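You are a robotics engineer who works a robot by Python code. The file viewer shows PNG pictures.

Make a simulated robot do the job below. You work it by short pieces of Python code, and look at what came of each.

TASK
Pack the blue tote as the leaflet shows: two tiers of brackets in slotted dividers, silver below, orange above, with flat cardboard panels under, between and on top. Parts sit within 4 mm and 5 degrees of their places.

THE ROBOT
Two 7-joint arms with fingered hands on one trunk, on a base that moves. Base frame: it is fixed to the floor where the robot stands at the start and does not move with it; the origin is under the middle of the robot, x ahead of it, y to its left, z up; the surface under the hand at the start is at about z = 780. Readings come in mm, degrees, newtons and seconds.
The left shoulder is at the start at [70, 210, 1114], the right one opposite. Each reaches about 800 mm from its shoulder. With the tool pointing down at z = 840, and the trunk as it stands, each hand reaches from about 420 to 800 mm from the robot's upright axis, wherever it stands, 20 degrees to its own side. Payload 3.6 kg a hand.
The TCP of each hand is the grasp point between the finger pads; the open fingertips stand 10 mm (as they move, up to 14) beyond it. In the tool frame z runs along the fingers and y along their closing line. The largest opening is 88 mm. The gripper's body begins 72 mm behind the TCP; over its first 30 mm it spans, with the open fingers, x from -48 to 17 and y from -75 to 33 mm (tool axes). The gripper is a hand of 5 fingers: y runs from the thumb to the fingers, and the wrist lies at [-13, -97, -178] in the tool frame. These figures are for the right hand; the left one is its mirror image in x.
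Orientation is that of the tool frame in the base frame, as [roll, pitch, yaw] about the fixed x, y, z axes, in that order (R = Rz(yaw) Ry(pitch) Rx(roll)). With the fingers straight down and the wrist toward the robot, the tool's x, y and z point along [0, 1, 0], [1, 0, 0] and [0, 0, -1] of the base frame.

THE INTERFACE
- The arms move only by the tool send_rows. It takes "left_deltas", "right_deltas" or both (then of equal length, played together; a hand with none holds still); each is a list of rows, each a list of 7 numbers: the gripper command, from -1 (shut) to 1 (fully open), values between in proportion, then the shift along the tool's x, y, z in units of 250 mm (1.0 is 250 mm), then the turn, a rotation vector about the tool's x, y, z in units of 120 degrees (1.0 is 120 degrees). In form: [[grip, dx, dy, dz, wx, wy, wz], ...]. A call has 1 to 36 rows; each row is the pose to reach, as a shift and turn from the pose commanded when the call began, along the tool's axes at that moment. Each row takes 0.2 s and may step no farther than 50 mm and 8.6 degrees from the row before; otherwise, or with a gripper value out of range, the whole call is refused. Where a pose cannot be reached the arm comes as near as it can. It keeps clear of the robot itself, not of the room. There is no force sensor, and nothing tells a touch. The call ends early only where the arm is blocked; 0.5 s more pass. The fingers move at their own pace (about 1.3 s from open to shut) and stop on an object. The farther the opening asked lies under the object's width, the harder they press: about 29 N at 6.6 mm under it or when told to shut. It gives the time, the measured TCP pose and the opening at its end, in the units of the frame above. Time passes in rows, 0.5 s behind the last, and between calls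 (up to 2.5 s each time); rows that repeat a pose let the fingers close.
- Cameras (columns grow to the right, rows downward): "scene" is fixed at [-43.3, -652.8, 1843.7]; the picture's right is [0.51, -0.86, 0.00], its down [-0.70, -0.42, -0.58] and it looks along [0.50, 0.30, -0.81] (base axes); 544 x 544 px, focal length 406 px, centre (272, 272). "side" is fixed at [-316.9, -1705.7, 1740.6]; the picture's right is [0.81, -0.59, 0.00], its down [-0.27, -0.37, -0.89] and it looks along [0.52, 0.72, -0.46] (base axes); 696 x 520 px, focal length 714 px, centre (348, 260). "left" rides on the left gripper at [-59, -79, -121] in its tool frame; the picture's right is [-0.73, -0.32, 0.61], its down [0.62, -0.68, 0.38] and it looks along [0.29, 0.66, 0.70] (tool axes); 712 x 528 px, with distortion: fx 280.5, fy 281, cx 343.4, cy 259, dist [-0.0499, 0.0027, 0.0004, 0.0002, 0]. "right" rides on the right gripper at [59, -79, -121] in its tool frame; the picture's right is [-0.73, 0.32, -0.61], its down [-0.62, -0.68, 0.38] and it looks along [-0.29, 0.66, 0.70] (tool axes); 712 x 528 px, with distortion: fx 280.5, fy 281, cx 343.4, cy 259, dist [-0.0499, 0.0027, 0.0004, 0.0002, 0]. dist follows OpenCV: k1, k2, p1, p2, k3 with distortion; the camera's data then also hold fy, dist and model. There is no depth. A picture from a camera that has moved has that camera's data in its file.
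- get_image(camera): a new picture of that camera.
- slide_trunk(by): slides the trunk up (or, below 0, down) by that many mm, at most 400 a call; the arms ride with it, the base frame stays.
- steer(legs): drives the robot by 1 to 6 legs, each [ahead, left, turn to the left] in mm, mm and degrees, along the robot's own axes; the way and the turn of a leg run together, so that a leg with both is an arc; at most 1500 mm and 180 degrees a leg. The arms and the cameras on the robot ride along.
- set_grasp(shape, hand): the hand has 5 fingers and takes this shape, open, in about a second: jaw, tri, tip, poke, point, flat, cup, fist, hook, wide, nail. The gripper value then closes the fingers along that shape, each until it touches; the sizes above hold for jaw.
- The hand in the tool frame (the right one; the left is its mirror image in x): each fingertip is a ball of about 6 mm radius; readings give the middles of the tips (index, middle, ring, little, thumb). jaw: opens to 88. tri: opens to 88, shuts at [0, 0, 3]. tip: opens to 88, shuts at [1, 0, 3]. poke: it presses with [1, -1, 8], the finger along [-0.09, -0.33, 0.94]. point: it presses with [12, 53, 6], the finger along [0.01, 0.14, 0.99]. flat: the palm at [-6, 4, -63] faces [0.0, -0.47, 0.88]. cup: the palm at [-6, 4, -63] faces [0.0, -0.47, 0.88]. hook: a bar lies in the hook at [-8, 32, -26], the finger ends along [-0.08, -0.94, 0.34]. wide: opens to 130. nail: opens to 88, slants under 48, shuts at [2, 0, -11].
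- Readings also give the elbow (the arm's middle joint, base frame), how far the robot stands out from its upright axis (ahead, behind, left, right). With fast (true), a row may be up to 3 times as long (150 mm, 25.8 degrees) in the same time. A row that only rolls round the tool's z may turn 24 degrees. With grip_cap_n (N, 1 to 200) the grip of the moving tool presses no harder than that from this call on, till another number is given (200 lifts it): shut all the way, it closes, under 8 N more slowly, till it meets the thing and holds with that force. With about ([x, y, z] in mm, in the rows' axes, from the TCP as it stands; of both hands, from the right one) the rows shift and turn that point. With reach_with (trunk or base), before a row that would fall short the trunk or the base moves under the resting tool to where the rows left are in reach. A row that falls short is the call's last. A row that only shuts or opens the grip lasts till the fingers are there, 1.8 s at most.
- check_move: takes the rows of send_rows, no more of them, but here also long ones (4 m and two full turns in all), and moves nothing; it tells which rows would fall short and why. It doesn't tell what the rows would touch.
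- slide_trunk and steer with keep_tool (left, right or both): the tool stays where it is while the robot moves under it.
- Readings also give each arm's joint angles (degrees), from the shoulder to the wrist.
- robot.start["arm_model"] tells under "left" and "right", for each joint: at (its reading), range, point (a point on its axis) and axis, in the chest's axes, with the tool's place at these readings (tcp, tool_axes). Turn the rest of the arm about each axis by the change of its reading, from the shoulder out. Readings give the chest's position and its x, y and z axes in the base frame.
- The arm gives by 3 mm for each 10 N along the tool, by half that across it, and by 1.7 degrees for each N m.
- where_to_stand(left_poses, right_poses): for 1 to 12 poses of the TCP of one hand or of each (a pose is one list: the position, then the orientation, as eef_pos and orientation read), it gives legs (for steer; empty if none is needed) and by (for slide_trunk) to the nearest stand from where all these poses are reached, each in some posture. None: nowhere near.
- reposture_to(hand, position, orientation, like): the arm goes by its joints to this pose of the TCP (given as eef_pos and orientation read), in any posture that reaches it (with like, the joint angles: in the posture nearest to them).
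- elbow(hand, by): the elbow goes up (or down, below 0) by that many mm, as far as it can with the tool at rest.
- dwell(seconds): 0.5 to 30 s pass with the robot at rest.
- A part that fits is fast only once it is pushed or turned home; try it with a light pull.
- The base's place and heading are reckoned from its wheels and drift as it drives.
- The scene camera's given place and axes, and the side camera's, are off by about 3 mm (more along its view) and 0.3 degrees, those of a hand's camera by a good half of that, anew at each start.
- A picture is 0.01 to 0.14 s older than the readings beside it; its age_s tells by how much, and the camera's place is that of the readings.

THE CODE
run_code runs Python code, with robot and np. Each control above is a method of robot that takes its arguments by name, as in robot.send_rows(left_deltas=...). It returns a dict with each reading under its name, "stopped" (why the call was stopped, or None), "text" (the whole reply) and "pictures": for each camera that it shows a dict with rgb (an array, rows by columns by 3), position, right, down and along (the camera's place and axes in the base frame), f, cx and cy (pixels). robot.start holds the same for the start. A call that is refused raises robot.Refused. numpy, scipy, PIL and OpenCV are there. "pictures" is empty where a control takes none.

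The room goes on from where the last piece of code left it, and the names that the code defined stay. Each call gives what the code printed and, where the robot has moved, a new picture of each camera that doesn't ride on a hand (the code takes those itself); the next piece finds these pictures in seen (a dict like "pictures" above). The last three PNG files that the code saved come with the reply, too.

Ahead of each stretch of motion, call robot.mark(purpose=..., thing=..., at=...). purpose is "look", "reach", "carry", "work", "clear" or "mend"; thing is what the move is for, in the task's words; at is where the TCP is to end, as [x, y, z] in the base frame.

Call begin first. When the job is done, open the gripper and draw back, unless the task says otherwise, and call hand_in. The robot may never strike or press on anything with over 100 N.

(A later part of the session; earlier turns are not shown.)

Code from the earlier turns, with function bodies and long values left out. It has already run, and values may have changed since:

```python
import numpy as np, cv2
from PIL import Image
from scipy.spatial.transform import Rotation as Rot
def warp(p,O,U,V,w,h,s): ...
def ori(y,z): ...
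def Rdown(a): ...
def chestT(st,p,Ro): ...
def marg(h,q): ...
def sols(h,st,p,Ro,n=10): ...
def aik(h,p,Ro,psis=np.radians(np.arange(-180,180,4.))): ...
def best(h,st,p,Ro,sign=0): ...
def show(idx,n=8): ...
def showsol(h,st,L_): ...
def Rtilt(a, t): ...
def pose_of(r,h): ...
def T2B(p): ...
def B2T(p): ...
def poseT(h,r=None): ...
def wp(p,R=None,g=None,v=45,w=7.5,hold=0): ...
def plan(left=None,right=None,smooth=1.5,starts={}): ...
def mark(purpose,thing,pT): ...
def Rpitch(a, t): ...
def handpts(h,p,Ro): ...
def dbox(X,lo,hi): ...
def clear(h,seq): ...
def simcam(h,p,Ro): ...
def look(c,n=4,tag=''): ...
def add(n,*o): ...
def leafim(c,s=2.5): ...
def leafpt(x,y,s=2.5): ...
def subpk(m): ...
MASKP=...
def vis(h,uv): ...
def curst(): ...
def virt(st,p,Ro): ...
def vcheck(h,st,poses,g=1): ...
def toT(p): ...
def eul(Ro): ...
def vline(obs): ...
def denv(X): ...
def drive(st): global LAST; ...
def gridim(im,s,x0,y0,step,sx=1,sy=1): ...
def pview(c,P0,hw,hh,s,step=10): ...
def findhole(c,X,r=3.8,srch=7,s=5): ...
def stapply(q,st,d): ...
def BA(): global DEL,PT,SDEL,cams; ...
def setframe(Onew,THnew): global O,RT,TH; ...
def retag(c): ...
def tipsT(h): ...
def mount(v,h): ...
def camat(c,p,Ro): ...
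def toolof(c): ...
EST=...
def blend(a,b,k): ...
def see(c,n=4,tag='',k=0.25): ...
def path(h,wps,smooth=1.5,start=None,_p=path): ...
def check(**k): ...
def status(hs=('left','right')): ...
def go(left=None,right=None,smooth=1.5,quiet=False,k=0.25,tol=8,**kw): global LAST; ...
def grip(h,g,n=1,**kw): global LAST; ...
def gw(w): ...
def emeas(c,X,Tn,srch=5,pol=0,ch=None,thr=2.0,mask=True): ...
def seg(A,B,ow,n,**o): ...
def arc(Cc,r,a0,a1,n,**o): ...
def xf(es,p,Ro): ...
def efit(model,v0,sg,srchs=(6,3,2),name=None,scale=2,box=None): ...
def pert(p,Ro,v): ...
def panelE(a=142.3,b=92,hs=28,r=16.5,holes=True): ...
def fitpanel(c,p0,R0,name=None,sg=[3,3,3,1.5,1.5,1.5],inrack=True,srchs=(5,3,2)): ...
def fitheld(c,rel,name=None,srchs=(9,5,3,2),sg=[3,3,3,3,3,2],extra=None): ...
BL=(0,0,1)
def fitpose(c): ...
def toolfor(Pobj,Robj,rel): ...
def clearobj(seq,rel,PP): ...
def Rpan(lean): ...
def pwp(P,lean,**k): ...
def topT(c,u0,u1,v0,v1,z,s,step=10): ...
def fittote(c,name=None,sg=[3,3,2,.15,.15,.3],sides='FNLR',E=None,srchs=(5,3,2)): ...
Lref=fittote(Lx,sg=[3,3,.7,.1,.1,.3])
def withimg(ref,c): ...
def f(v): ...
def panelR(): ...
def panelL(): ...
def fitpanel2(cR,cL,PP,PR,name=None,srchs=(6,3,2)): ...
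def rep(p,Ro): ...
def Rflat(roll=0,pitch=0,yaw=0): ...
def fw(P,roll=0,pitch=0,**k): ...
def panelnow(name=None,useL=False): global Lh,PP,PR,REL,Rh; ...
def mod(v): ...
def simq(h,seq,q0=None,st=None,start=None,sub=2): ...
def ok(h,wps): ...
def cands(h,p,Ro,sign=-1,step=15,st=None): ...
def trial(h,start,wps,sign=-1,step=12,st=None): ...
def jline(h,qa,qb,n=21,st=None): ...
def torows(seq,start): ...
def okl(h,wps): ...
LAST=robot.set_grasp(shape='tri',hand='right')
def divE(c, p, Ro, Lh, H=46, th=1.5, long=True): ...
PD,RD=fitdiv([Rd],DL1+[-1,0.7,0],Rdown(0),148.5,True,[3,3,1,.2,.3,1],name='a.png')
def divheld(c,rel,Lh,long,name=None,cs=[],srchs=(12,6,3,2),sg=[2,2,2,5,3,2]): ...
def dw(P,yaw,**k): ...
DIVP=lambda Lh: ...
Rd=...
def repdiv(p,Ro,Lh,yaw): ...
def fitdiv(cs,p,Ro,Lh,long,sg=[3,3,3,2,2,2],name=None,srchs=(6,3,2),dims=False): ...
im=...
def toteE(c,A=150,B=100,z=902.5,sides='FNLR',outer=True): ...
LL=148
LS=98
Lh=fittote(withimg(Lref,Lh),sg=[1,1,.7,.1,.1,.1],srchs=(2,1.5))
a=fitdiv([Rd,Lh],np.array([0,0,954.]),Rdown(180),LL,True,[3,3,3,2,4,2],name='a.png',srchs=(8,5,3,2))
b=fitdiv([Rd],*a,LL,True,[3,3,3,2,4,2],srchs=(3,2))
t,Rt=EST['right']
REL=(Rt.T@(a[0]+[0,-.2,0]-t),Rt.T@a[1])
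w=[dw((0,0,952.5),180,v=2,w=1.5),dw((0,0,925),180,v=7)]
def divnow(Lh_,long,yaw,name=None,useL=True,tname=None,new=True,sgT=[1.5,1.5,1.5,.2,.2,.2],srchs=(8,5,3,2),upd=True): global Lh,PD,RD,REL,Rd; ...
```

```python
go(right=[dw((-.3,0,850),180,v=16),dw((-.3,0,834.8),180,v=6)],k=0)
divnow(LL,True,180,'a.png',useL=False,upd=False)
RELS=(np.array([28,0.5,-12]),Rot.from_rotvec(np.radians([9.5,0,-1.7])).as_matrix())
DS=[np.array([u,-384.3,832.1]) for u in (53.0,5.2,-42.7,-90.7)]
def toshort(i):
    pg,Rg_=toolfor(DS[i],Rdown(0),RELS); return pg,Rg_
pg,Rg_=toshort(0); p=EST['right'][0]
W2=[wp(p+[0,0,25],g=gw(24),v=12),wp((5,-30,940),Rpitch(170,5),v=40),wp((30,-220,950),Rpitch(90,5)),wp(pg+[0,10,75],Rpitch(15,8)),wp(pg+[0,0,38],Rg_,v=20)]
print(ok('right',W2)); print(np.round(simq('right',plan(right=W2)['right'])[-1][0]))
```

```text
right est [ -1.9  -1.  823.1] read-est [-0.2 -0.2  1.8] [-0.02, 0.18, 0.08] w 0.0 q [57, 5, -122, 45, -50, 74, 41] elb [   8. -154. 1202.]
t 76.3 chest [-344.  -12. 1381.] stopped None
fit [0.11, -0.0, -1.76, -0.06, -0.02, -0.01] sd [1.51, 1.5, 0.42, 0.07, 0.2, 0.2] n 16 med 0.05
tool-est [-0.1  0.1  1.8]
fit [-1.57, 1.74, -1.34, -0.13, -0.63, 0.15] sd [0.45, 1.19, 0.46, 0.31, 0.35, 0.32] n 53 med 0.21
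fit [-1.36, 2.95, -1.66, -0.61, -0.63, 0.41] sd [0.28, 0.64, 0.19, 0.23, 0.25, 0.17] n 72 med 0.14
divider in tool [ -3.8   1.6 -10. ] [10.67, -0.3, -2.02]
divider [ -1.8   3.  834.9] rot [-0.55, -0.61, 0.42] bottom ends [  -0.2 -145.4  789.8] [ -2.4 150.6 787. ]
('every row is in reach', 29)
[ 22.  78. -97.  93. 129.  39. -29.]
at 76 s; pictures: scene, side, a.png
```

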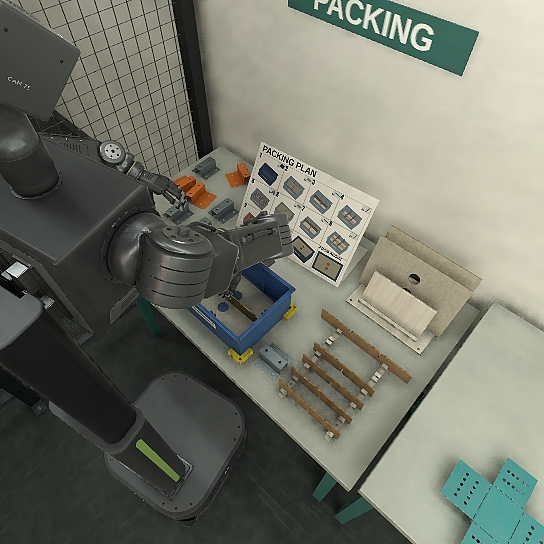

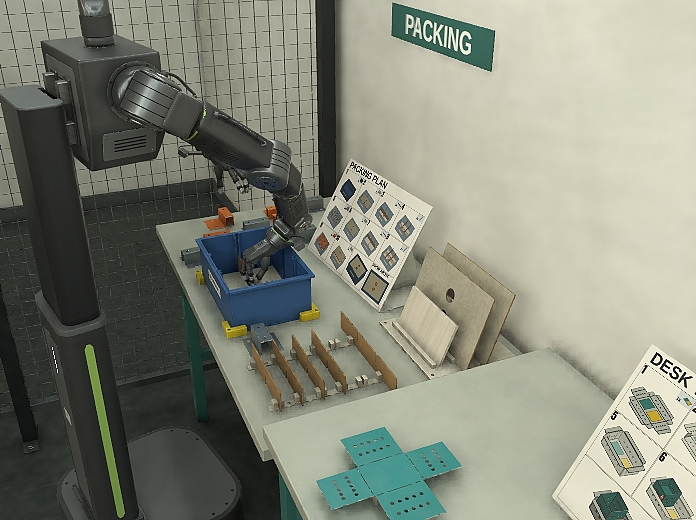

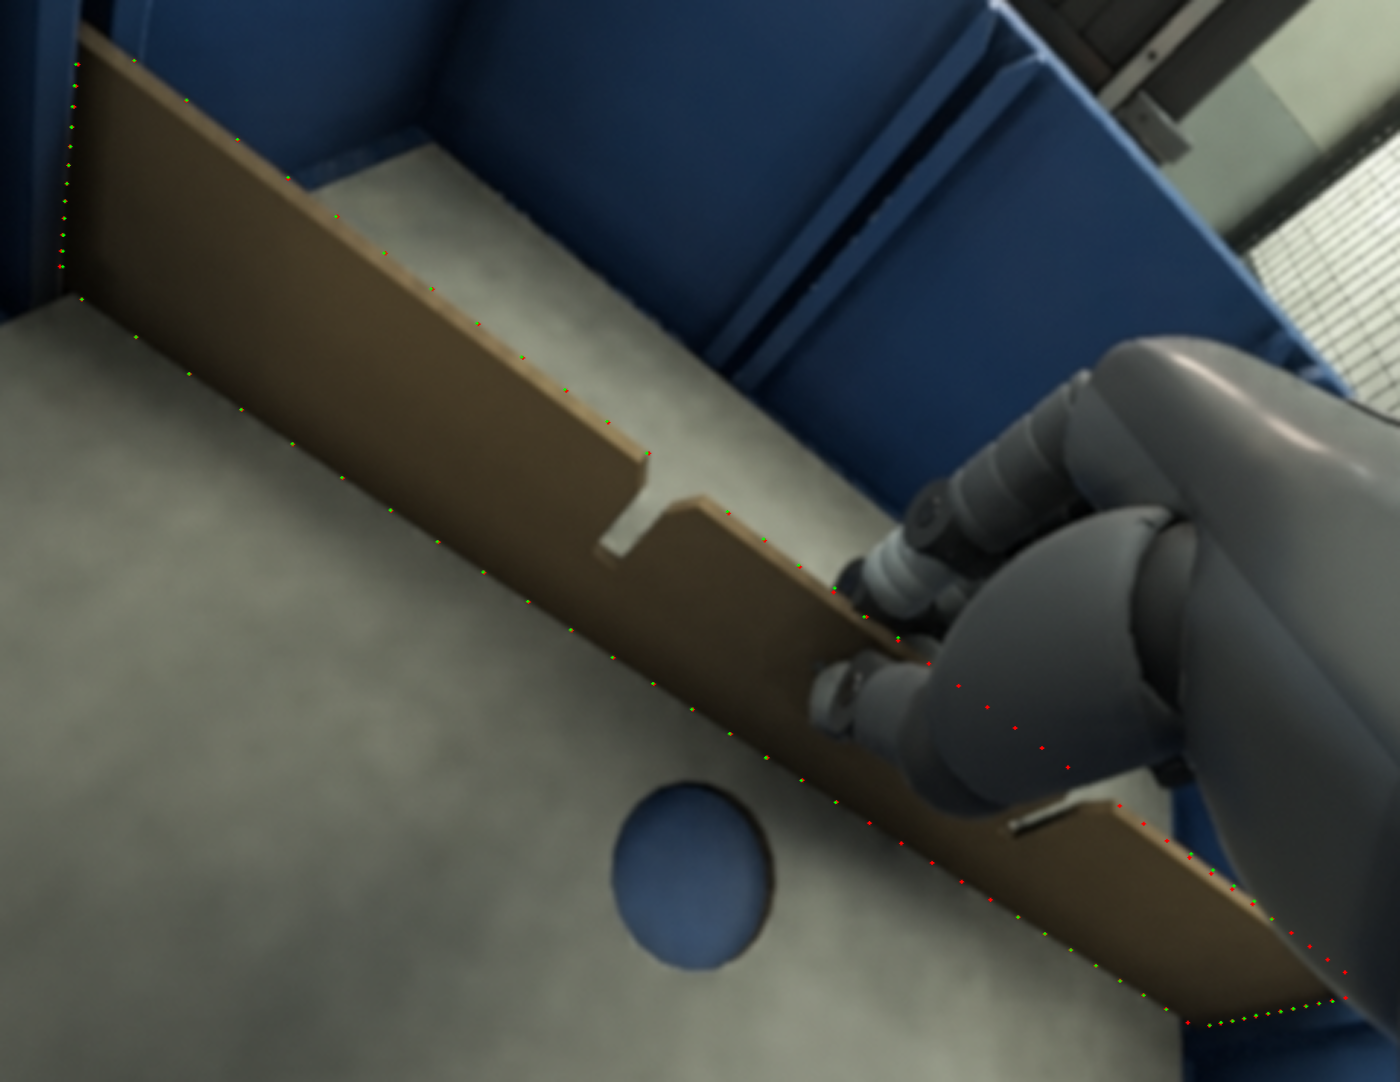

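```python
mark('clear','first long divider',(5,-30,940))
W2=[wp(p+[0,0,0.5],g=gw(24),v=1,hold=2)]+W2
mark('reach','first short divider',pg)
go(right=W2)
Rd=see('right',4,'over s4')
PD,RD=fitdiv([Rd],DS[0],Rdown(0),LS,False,[3,3,1,.2,.3,1],name='a.png'); print(PD)
Lh=fittote(withimg(Lh,see('left',4,k=0)),sg=[1,1,.7,.1,.1,.1],srchs=(2,1.5))
Image.fromarray(topT(Lh,-110,110,-160,160,835.3,4,10)).save('b.png')
```

```text
right est [  53.7 -412.3  858.1] read-est [ 3.1  1.  -0.3] [0.07, 0.4, -0.01] w 24.6 q [22, 79, -95, 94, 130, 38, -30] elb [-141. -485. 1296.]
t 84.9 chest [-345.  -13. 1378.] stopped None
fit [-2.47, -0.57, -0.11, 0.01, -0.9, -0.04] sd [0.62, 0.5, 0.87, 0.17, 0.25, 0.12] n 49 med 0.08
fit [-2.96, -0.9, 0.9, 0.03, -0.52, -0.02] sd [1.01, 0.79, 1.41, 0.19, 0.38, 0.12] n 48 med 0.04
[  50.  -385.2  833. ]
fit [-0.11, 0.58, 0.03, -0.06, -0.0, 0.0] sd [0.06, 0.28, 0.14, 0.04, 0.07, 0.03] n 95 med 0.08
at 85 s; pictures: scene, side, a.png, b.png
```

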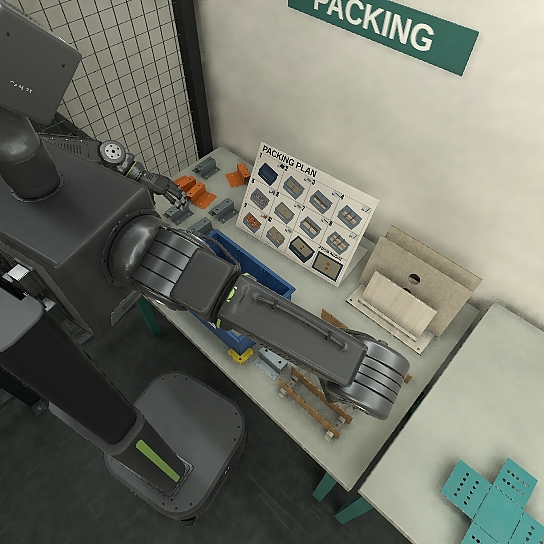

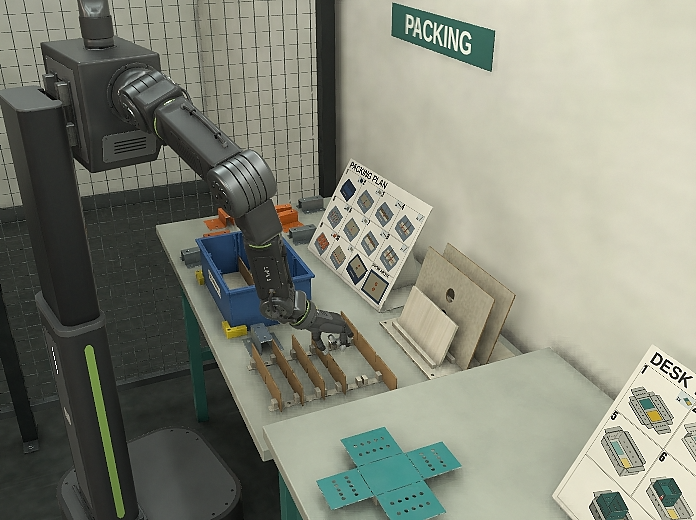

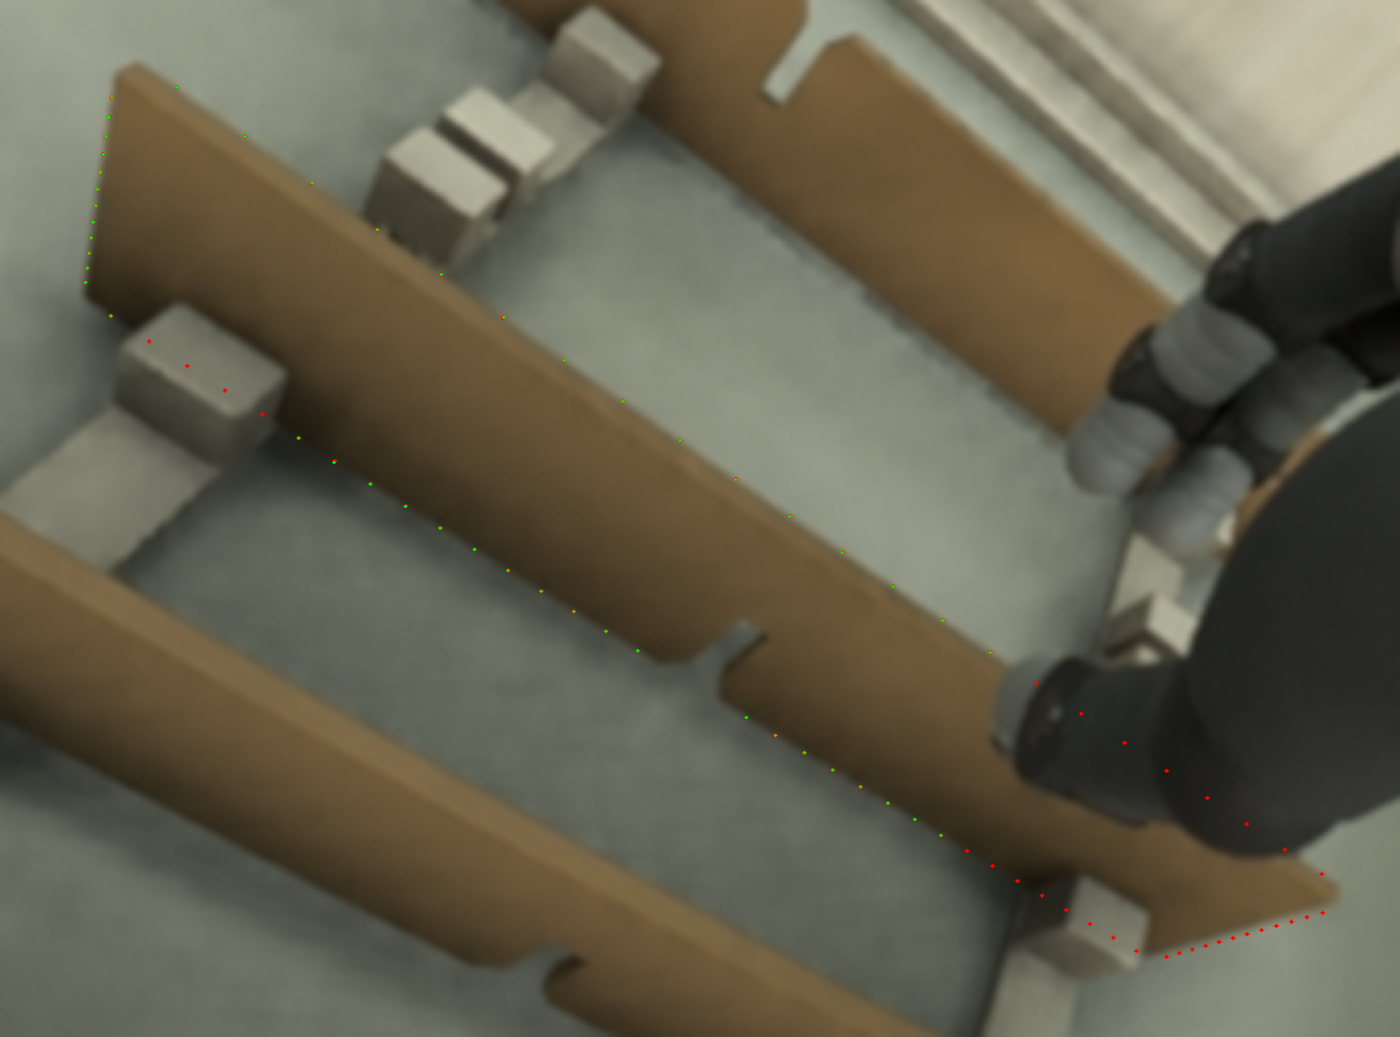

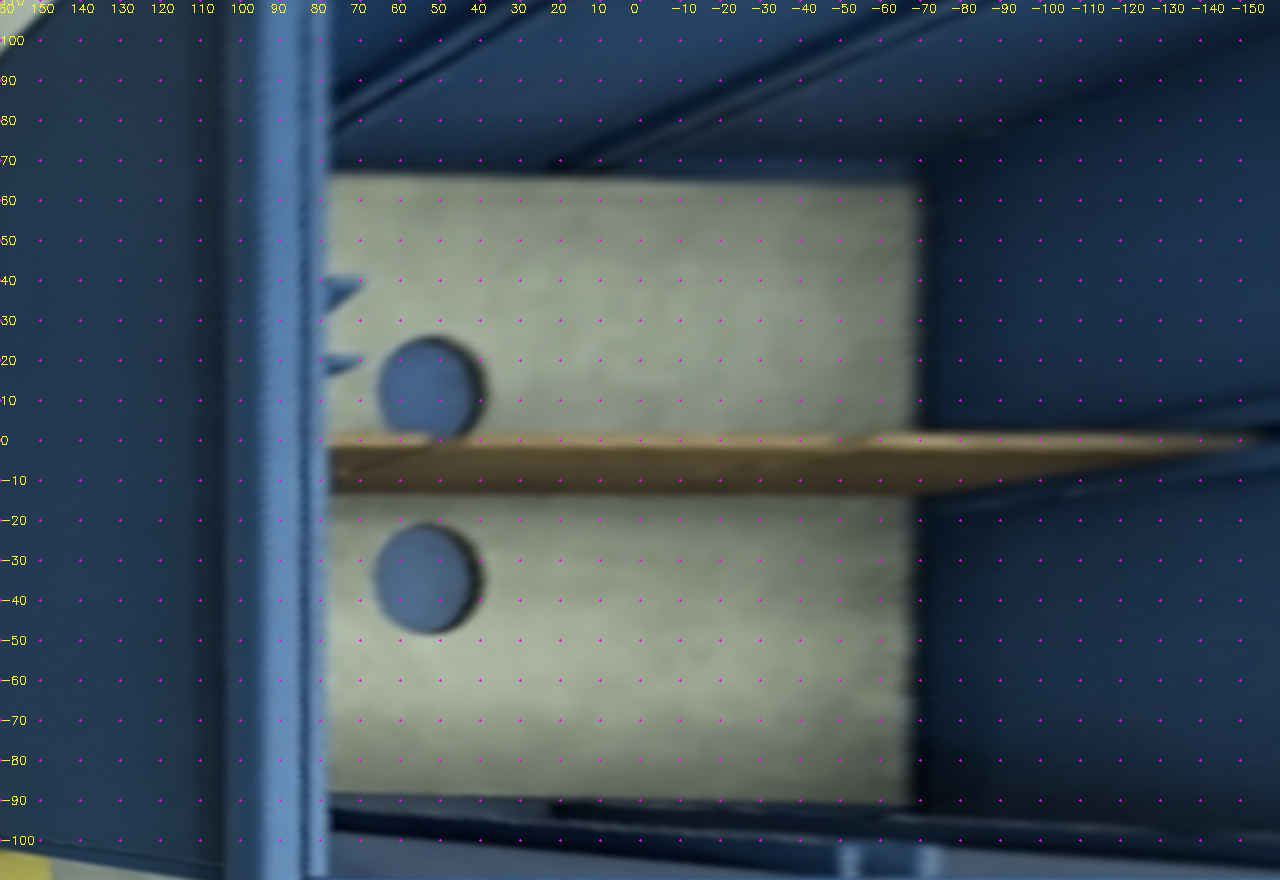

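```python
MASKC=np.array([(712,224),(600,250),(500,210),(440,190),(408,196),(362,234),(325,265),(312,295),(298,320),(302,350),(335,368),(372,372),(436,358),(466,404),(506,444),(521,528),(712,528)],np.float32); MASKC[:,0]=686.8-MASKC[:,0]
def vis(h,uv):
    uv=np.array(uv,float)
    if not(8<uv[0]<704 and 8<uv[1]<520): return False
    if h=='right': uv=np.array([686.8-uv[0],uv[1]])
    if uv[0]<1 and uv[1]>235: return False
    return cv2.pointPolygonTest(MASKC if LAST[h+'_width']<32 else MASKP,(float(uv[0]),float(uv[1])),False)<0
PD,RD=fitdiv([Rd],DS[0],Rdown(0),LS,False,[3,3,1,.2,.3,1],srchs=(8,4,3,2)); print(PD)
def pickdiv(PD,RD,rel,thing,to,lift=70):
    pg,Rg_=toolfor(PD,RD,rel)
    go(right=[wp(pg+[0,0,22],Rg_,g=gw(24),v=10),wp(pg,v=10)],k=0)
    grip('right',-1)
    mark('carry',thing,to)
    return pg
pg=pickdiv(PD,RD,RELS,'first short divider',(28,50,824))
REL=RELS
A_=[wp(pg+[0,0,25],v=12),wp(pg+[0,5,80],v=35),dw((30,-300,965),30),dw((0,10,965),88),dw((0,50,955),90,v=12)]
pl=check(right=A_); print(clearobj(pl['right'],REL,DIVP(LS)),okl('right',A_+[dw((0,50,834),90)]))
```

```text
fit [-2.2, -0.31, -0.47, -0.08, -0.76, -0.09] sd [0.11, 0.25, 0.17, 0.17, 0.11, 0.12] n 64 med 0.09
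fit [-2.18, -0.29, -0.19, -0.04, -0.23, -0.08] sd [0.11, 0.24, 0.16, 0.16, 0.11, 0.11] n 66 med 0.05
[  50.8 -384.6  831.9]
right est [  51.5 -412.6  819.9] read-est [2.4 0.7 0.7] [0.19, -0.08, 0.27] w 24.6 q [20, 72, -95, 85, 125, 39, -24] elb [-137. -472. 1262.]
t 86.4 chest [-344.  -13. 1378.] stopped None
right est [  51.5 -412.6  819.9] read-est [2.5 0.9 0.8] [0.19, -0.08, 0.27] w 0.7 q [20, 72, -95, 85, 125, 39, -25] elb [-137. -472. 1262.]
t 88.4 chest [-345.  -13. 1378.] stopped None
[[8.0, 5.2, 2.9], [-8.1, 4.7, 3.4], [-20.1, -6.0, -51.1], [-29.6, -7.3, -55.3], [0.1, -4.2, 1.6]]
21 rows: every row is in reach {'right': {'table': 26, 'tote': 33, 'div': -7}}
{'leaf': (189, 20), 'table': (8, 0), 'fence': (600, 20), 'wall': (401, 14), 'tote': (5, 20), 'div': (0, 0), 'tab2': (97, 0)} every row is in reach
at 88 s; pictures: scene, side
```

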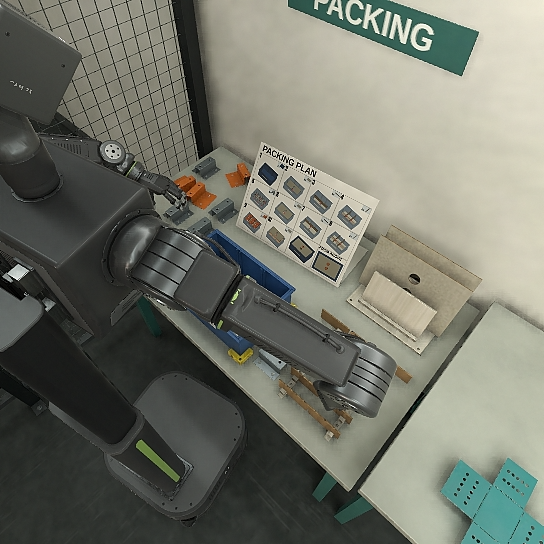

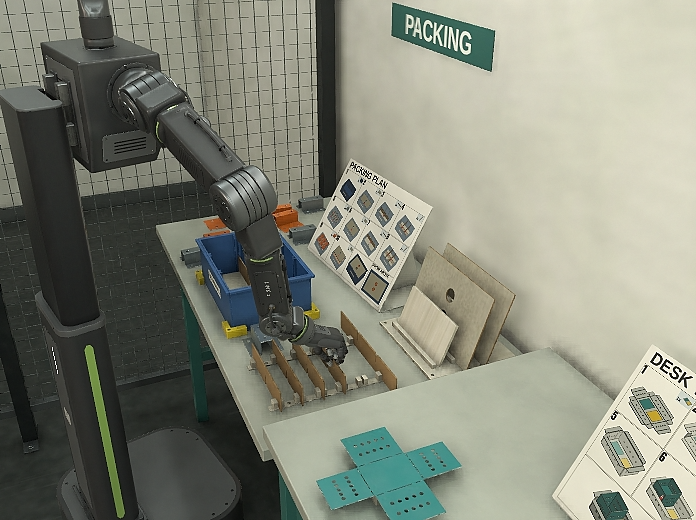

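```python
A_[-1]=dw((0,50,957),90,v=12)
go(right=A_)
Rd=see('right',4,k=0); Lh=withimg(Lh,see('left',4,k=0))
Image.fromarray(Rd['rgb']).resize((1424,1056),Image.BICUBIC).save('c.png')
divnow(LS,False,90,'a.png',tname='b.png',new=False,srchs=(12,6,3,2))
```

```text
right est [ 28.   50.7 945. ] read-est [-1.1  0.3  1.8] [0.2, -0.05, 0.19] w 0.6 q [82, 29, -137, 107, 152, 12, -79] elb [  60. -278. 1318.]
t 93.8 chest [-344.  -12. 1380.] stopped None
fit [-0.8, -2.74, -0.13, -0.12, -0.0, 0.09] sd [0.17, 0.64, 0.13, 0.19, 0.12, 0.1] n 29 med 0.04
tool-est [0.9 2.6 0.2]
fit [1.06, 1.23, -0.48, -1.6, -0.04, -1.02] sd [0.08, 0.11, 0.08, 0.15, 0.07, 0.05] n 140 med 0.21
fit [1.11, 1.1, -0.39, -1.44, -0.07, -1.0] sd [0.1, 0.11, 0.07, 0.15, 0.07, 0.05] n 129 med 0.2
divider in tool [ 26.9   1.6 -11.4] [10.93, -0.18, -0.71]
divider [  1.7  53.8 957.3] rot [-1.26, -0.08, -1.05] bottom ends [-96.2  54.5 910.6] [ 99.8  50.9 911. ]
at 94 s; pictures: scene, side, c.png, b.png, a.png
```

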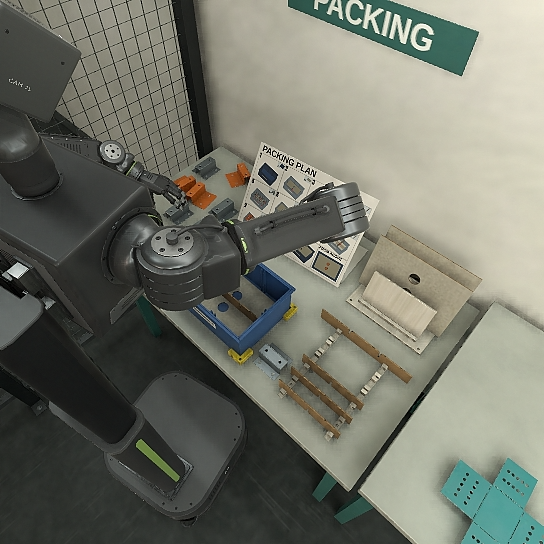

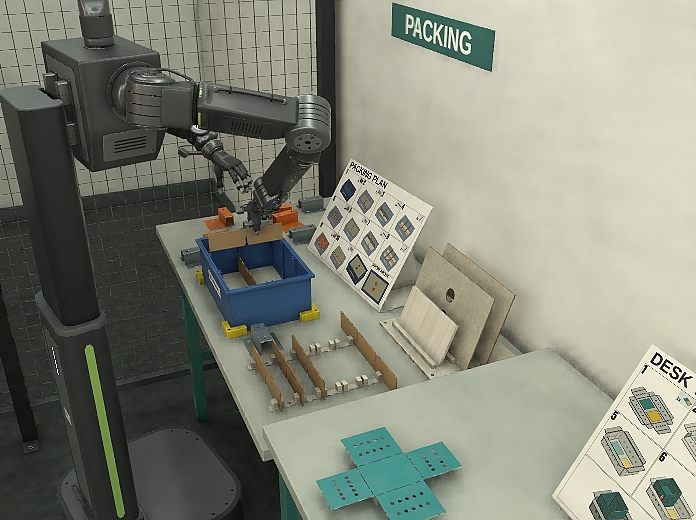

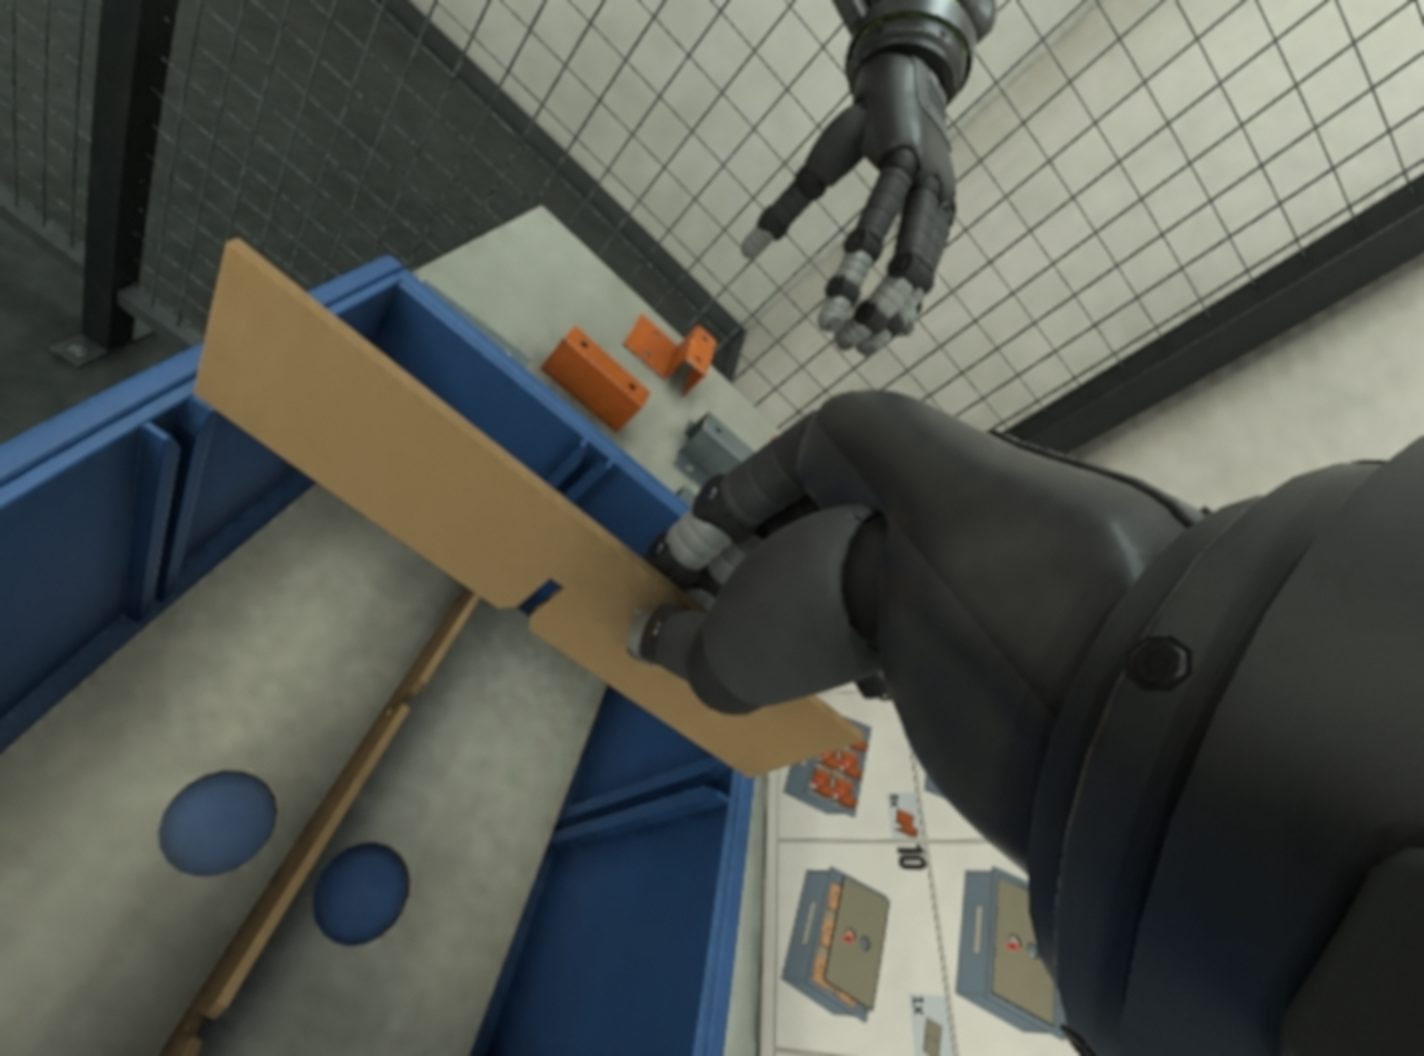

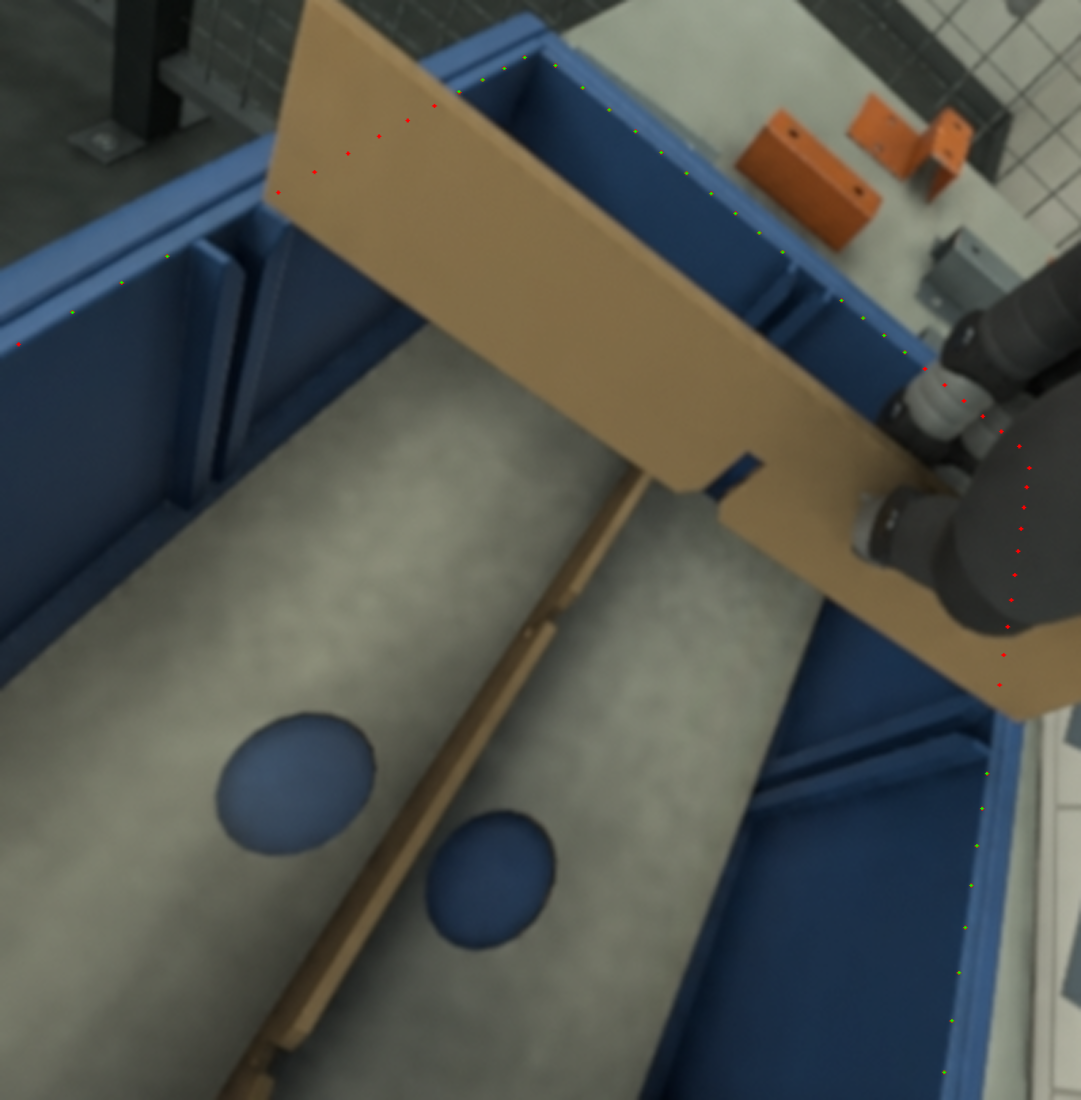

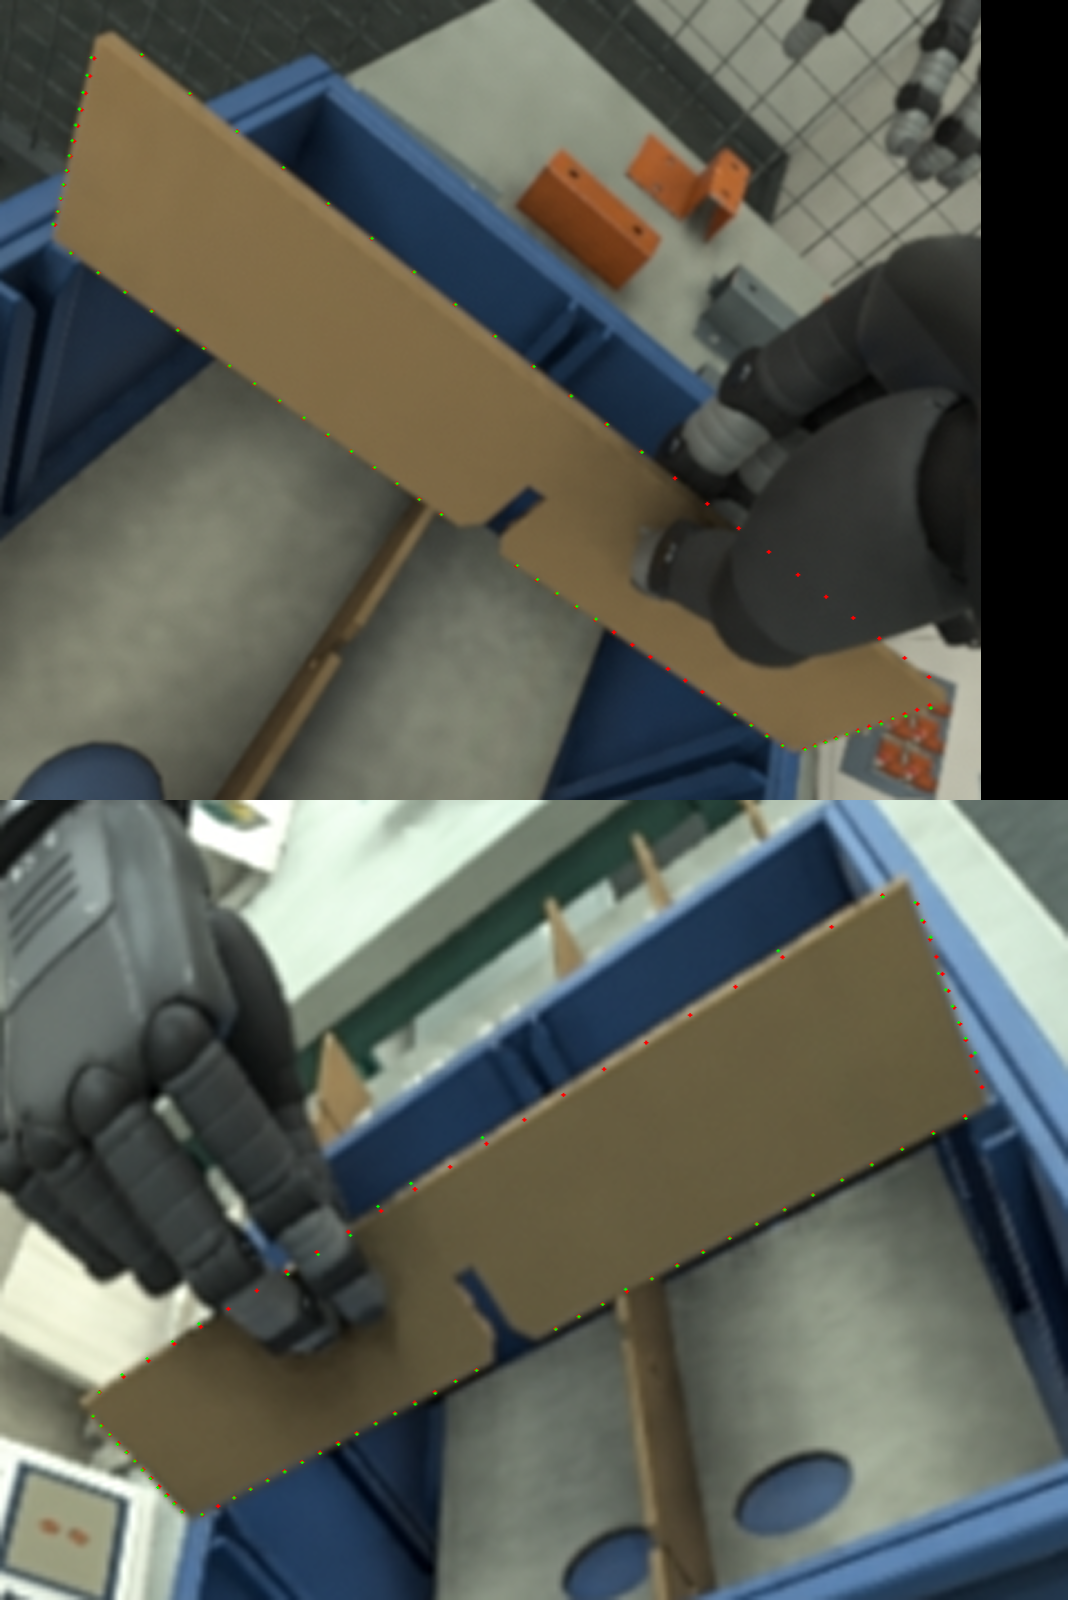

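```python
import inspect
names=[k for k,v in globals().items() if callable(v) and hasattr(v,'__code__') and not k.startswith('_')]
mark('carry','short divider',toolfor((0,50,835),Rdown(90),REL)[0])
go(right=[dw((0,50,953),90,v=2,w=1.5),dw((0,50,925),90,v=7)],k=0)
divnow(LS,False,90,'a.png')
Image.fromarray(Lh['rgb']).save('b.png'); Image.fromarray(Rd['rgb']).save('c.png')
```

```text
right est [ 26.9  50.3 913.4] read-est [-2.5 -3.2  0.2] [-0.13, 0.25, 0.18] w 0.6 q [73, 32, -131, 100, 145, 7, -80] elb [  46. -290. 1283.]
t 96.0 chest [-344.  -11. 1380.] stopped None
fit [0.93, 0.95, 0.03, 0.07, -0.16, 0.03] sd [0.28, 0.79, 0.13, 0.15, 0.19, 0.1] n 34 med 0.08
tool-est [-0.9 -1.  -0.2]
fit [0.16, -0.51, 0.43, 0.67, 0.17, -0.04] sd [0.09, 0.1, 0.09, 0.15, 0.1, 0.06] n 128 med 0.29
fit [-0.18, -0.05, 0.01, 0.41, 0.08, -0.07] sd [0.12, 0.12, 0.07, 0.15, 0.07, 0.06] n 113 med 0.21
divider in tool [ 27.1   1.5 -11.4] [10.52, -0.11, -0.63]
divider [ -1.   49.  924.9] rot [0.34, 0.23, -0.09] bottom ends [-99.2  49.5 878.8] [ 96.8  49.1 878. ]
at 96 s; pictures: scene, side, a.png, b.png, c.png
```

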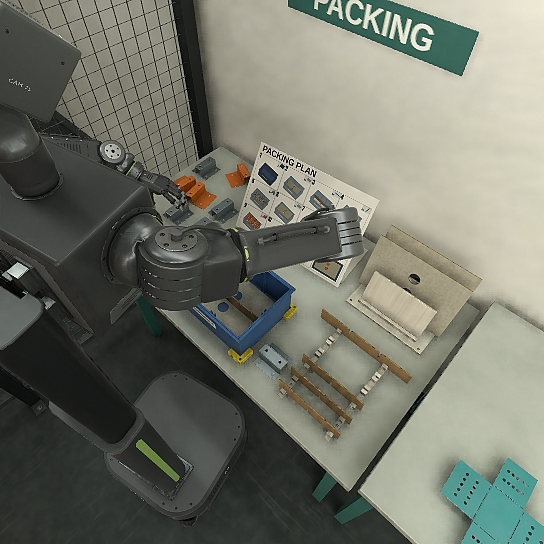

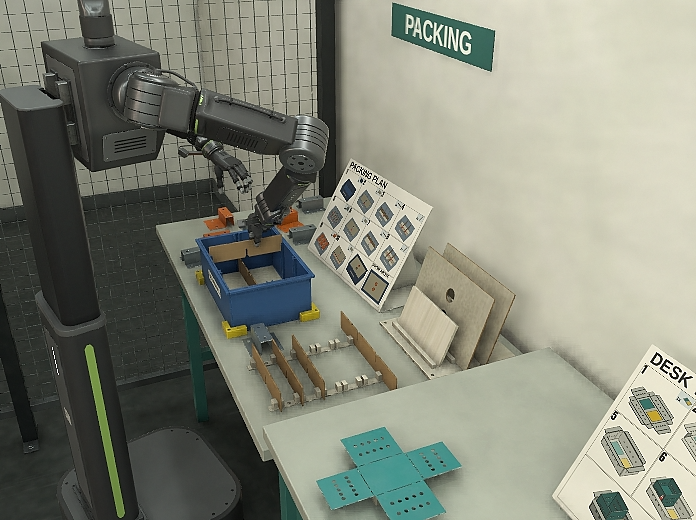

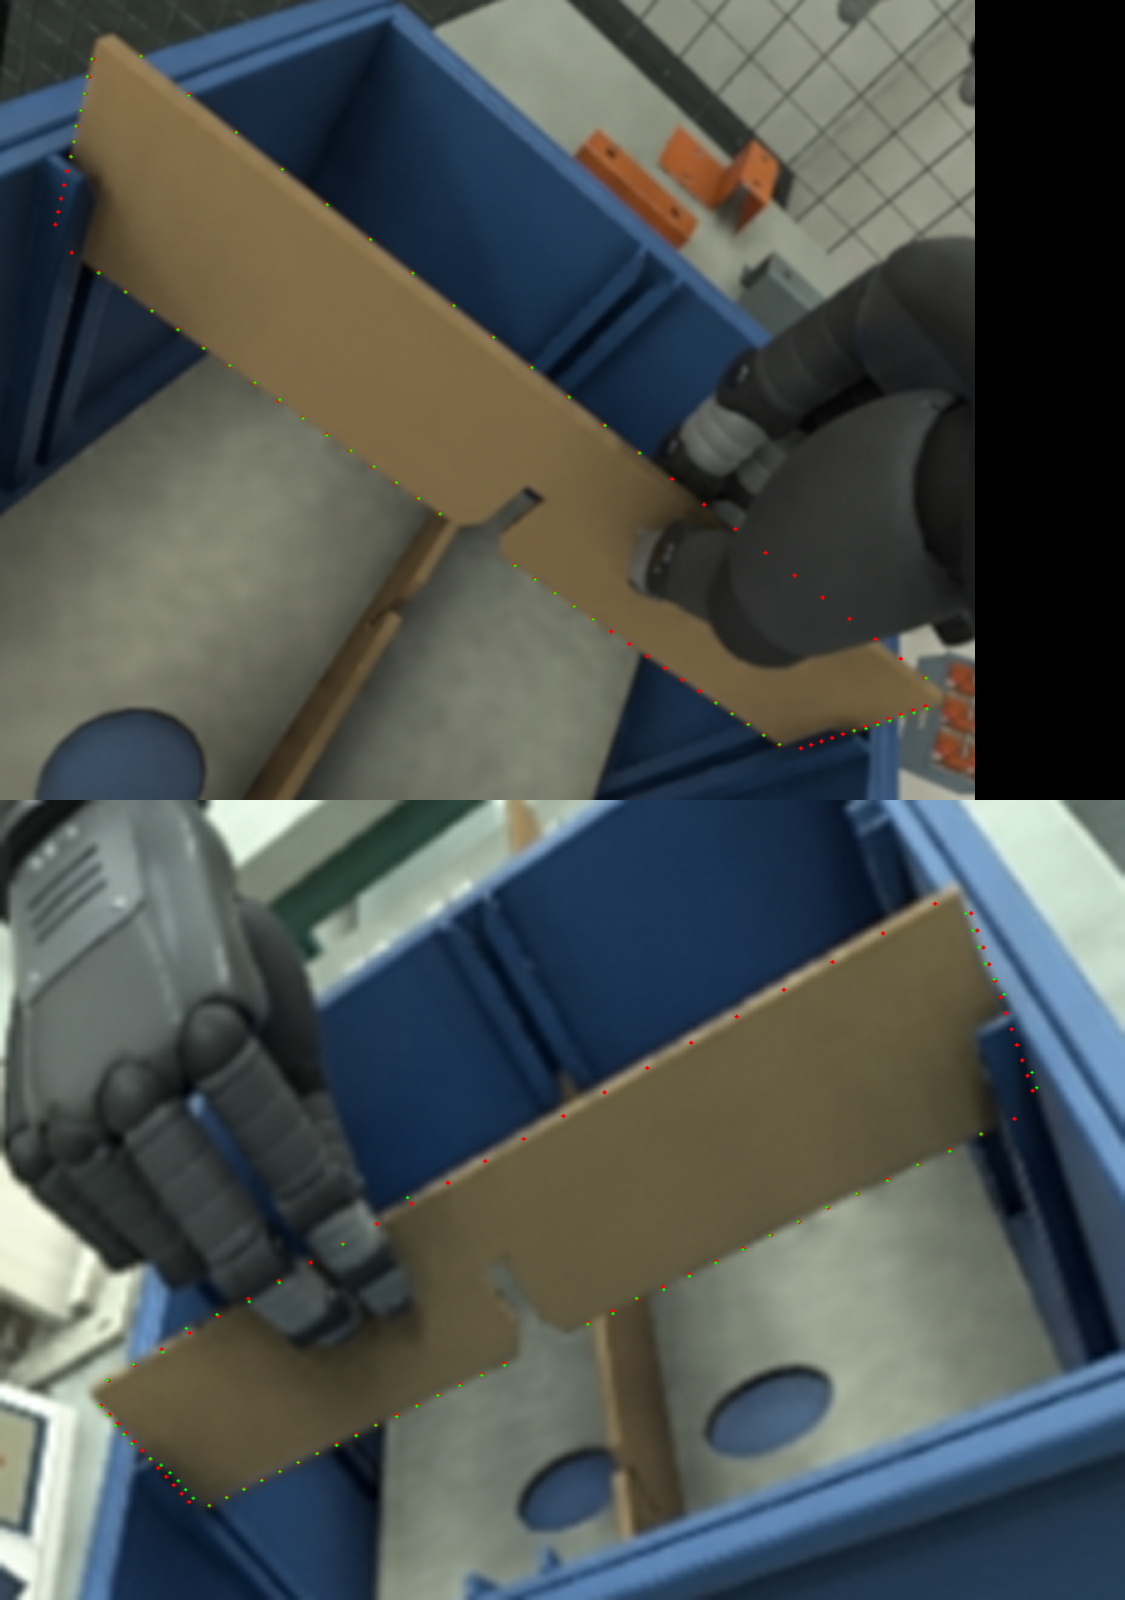

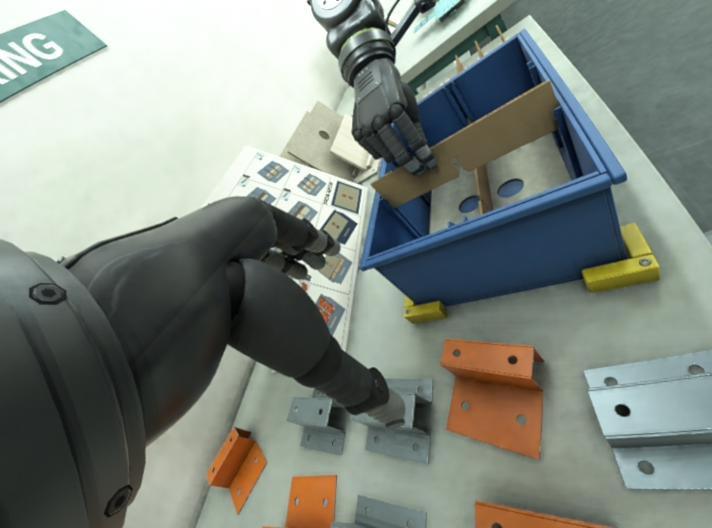

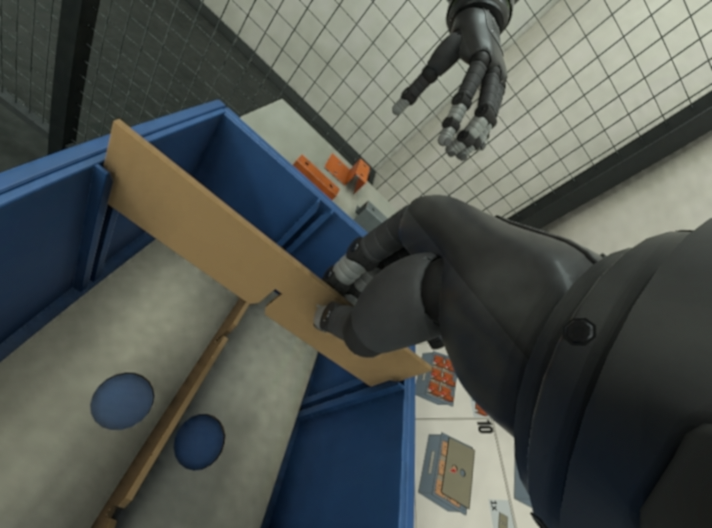

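```python
W=[dw((0,50,915),90,v=5,w=1),dw((0,50,868),90,v=10)]
print(ok('right',W+[dw((0,50,835),90,v=8)]))
s=simq('right',plan(right=W+[dw((0,50,835),90,v=8)])['right']); print([np.round(a[0]).astype(int).tolist() for a in s[::3]])
go(right=W,k=0)
divnow(LS,False,90,'a.png',srchs=(5,3,2))
```

```text
('every row is in reach', 13)
[[72, 31, -130, 100, 145, 7, -80], [68, 31, -128, 96, 143, 6, -80], [61, 31, -122, 89, 140, 2, -82], [54, 30, -116, 84, 137, -1, -84], [49, 29, -111, 79, 135, -4, -86]]
right est [ 27.1  50.3 856.4] read-est [ 0.4 -1.4  0.7] [-0.12, 0.03, 0.12] w 0.6 q [60, 30, -121, 88, 138, 2, -80] elb [  23. -286. 1227.]
t 98.2 chest [-345.  -11. 1380.] stopped None
fit [-0.64, -0.37, -0.66, 0.09, -0.06, 0.2] sd [0.27, 1.22, 0.07, 0.14, 0.1, 0.18] n 32 med 0.09
tool-est [0.8 0.2 0.6]
fit [-3.1, -0.34, 0.72, 0.24, 0.25, 0.0] sd [0.11, 0.13, 0.12, 0.15, 0.1, 0.06] n 116 med 0.25
fit [-3.79, 0.48, -0.12, -0.63, -0.06, -0.42] sd [0.13, 0.14, 0.09, 0.17, 0.09, 0.06] n 112 med 0.16
divider in tool [ 30.9   1.9 -11.2] [11.15, -0.22, -0.22]
divider [ -3.   50.8 868.5] rot [-0.72, 0.0, -0.62] bottom ends [-101.    51.3  822. ] [ 95.   49.2 822. ]
at 98 s; pictures: scene, side, a.png
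```

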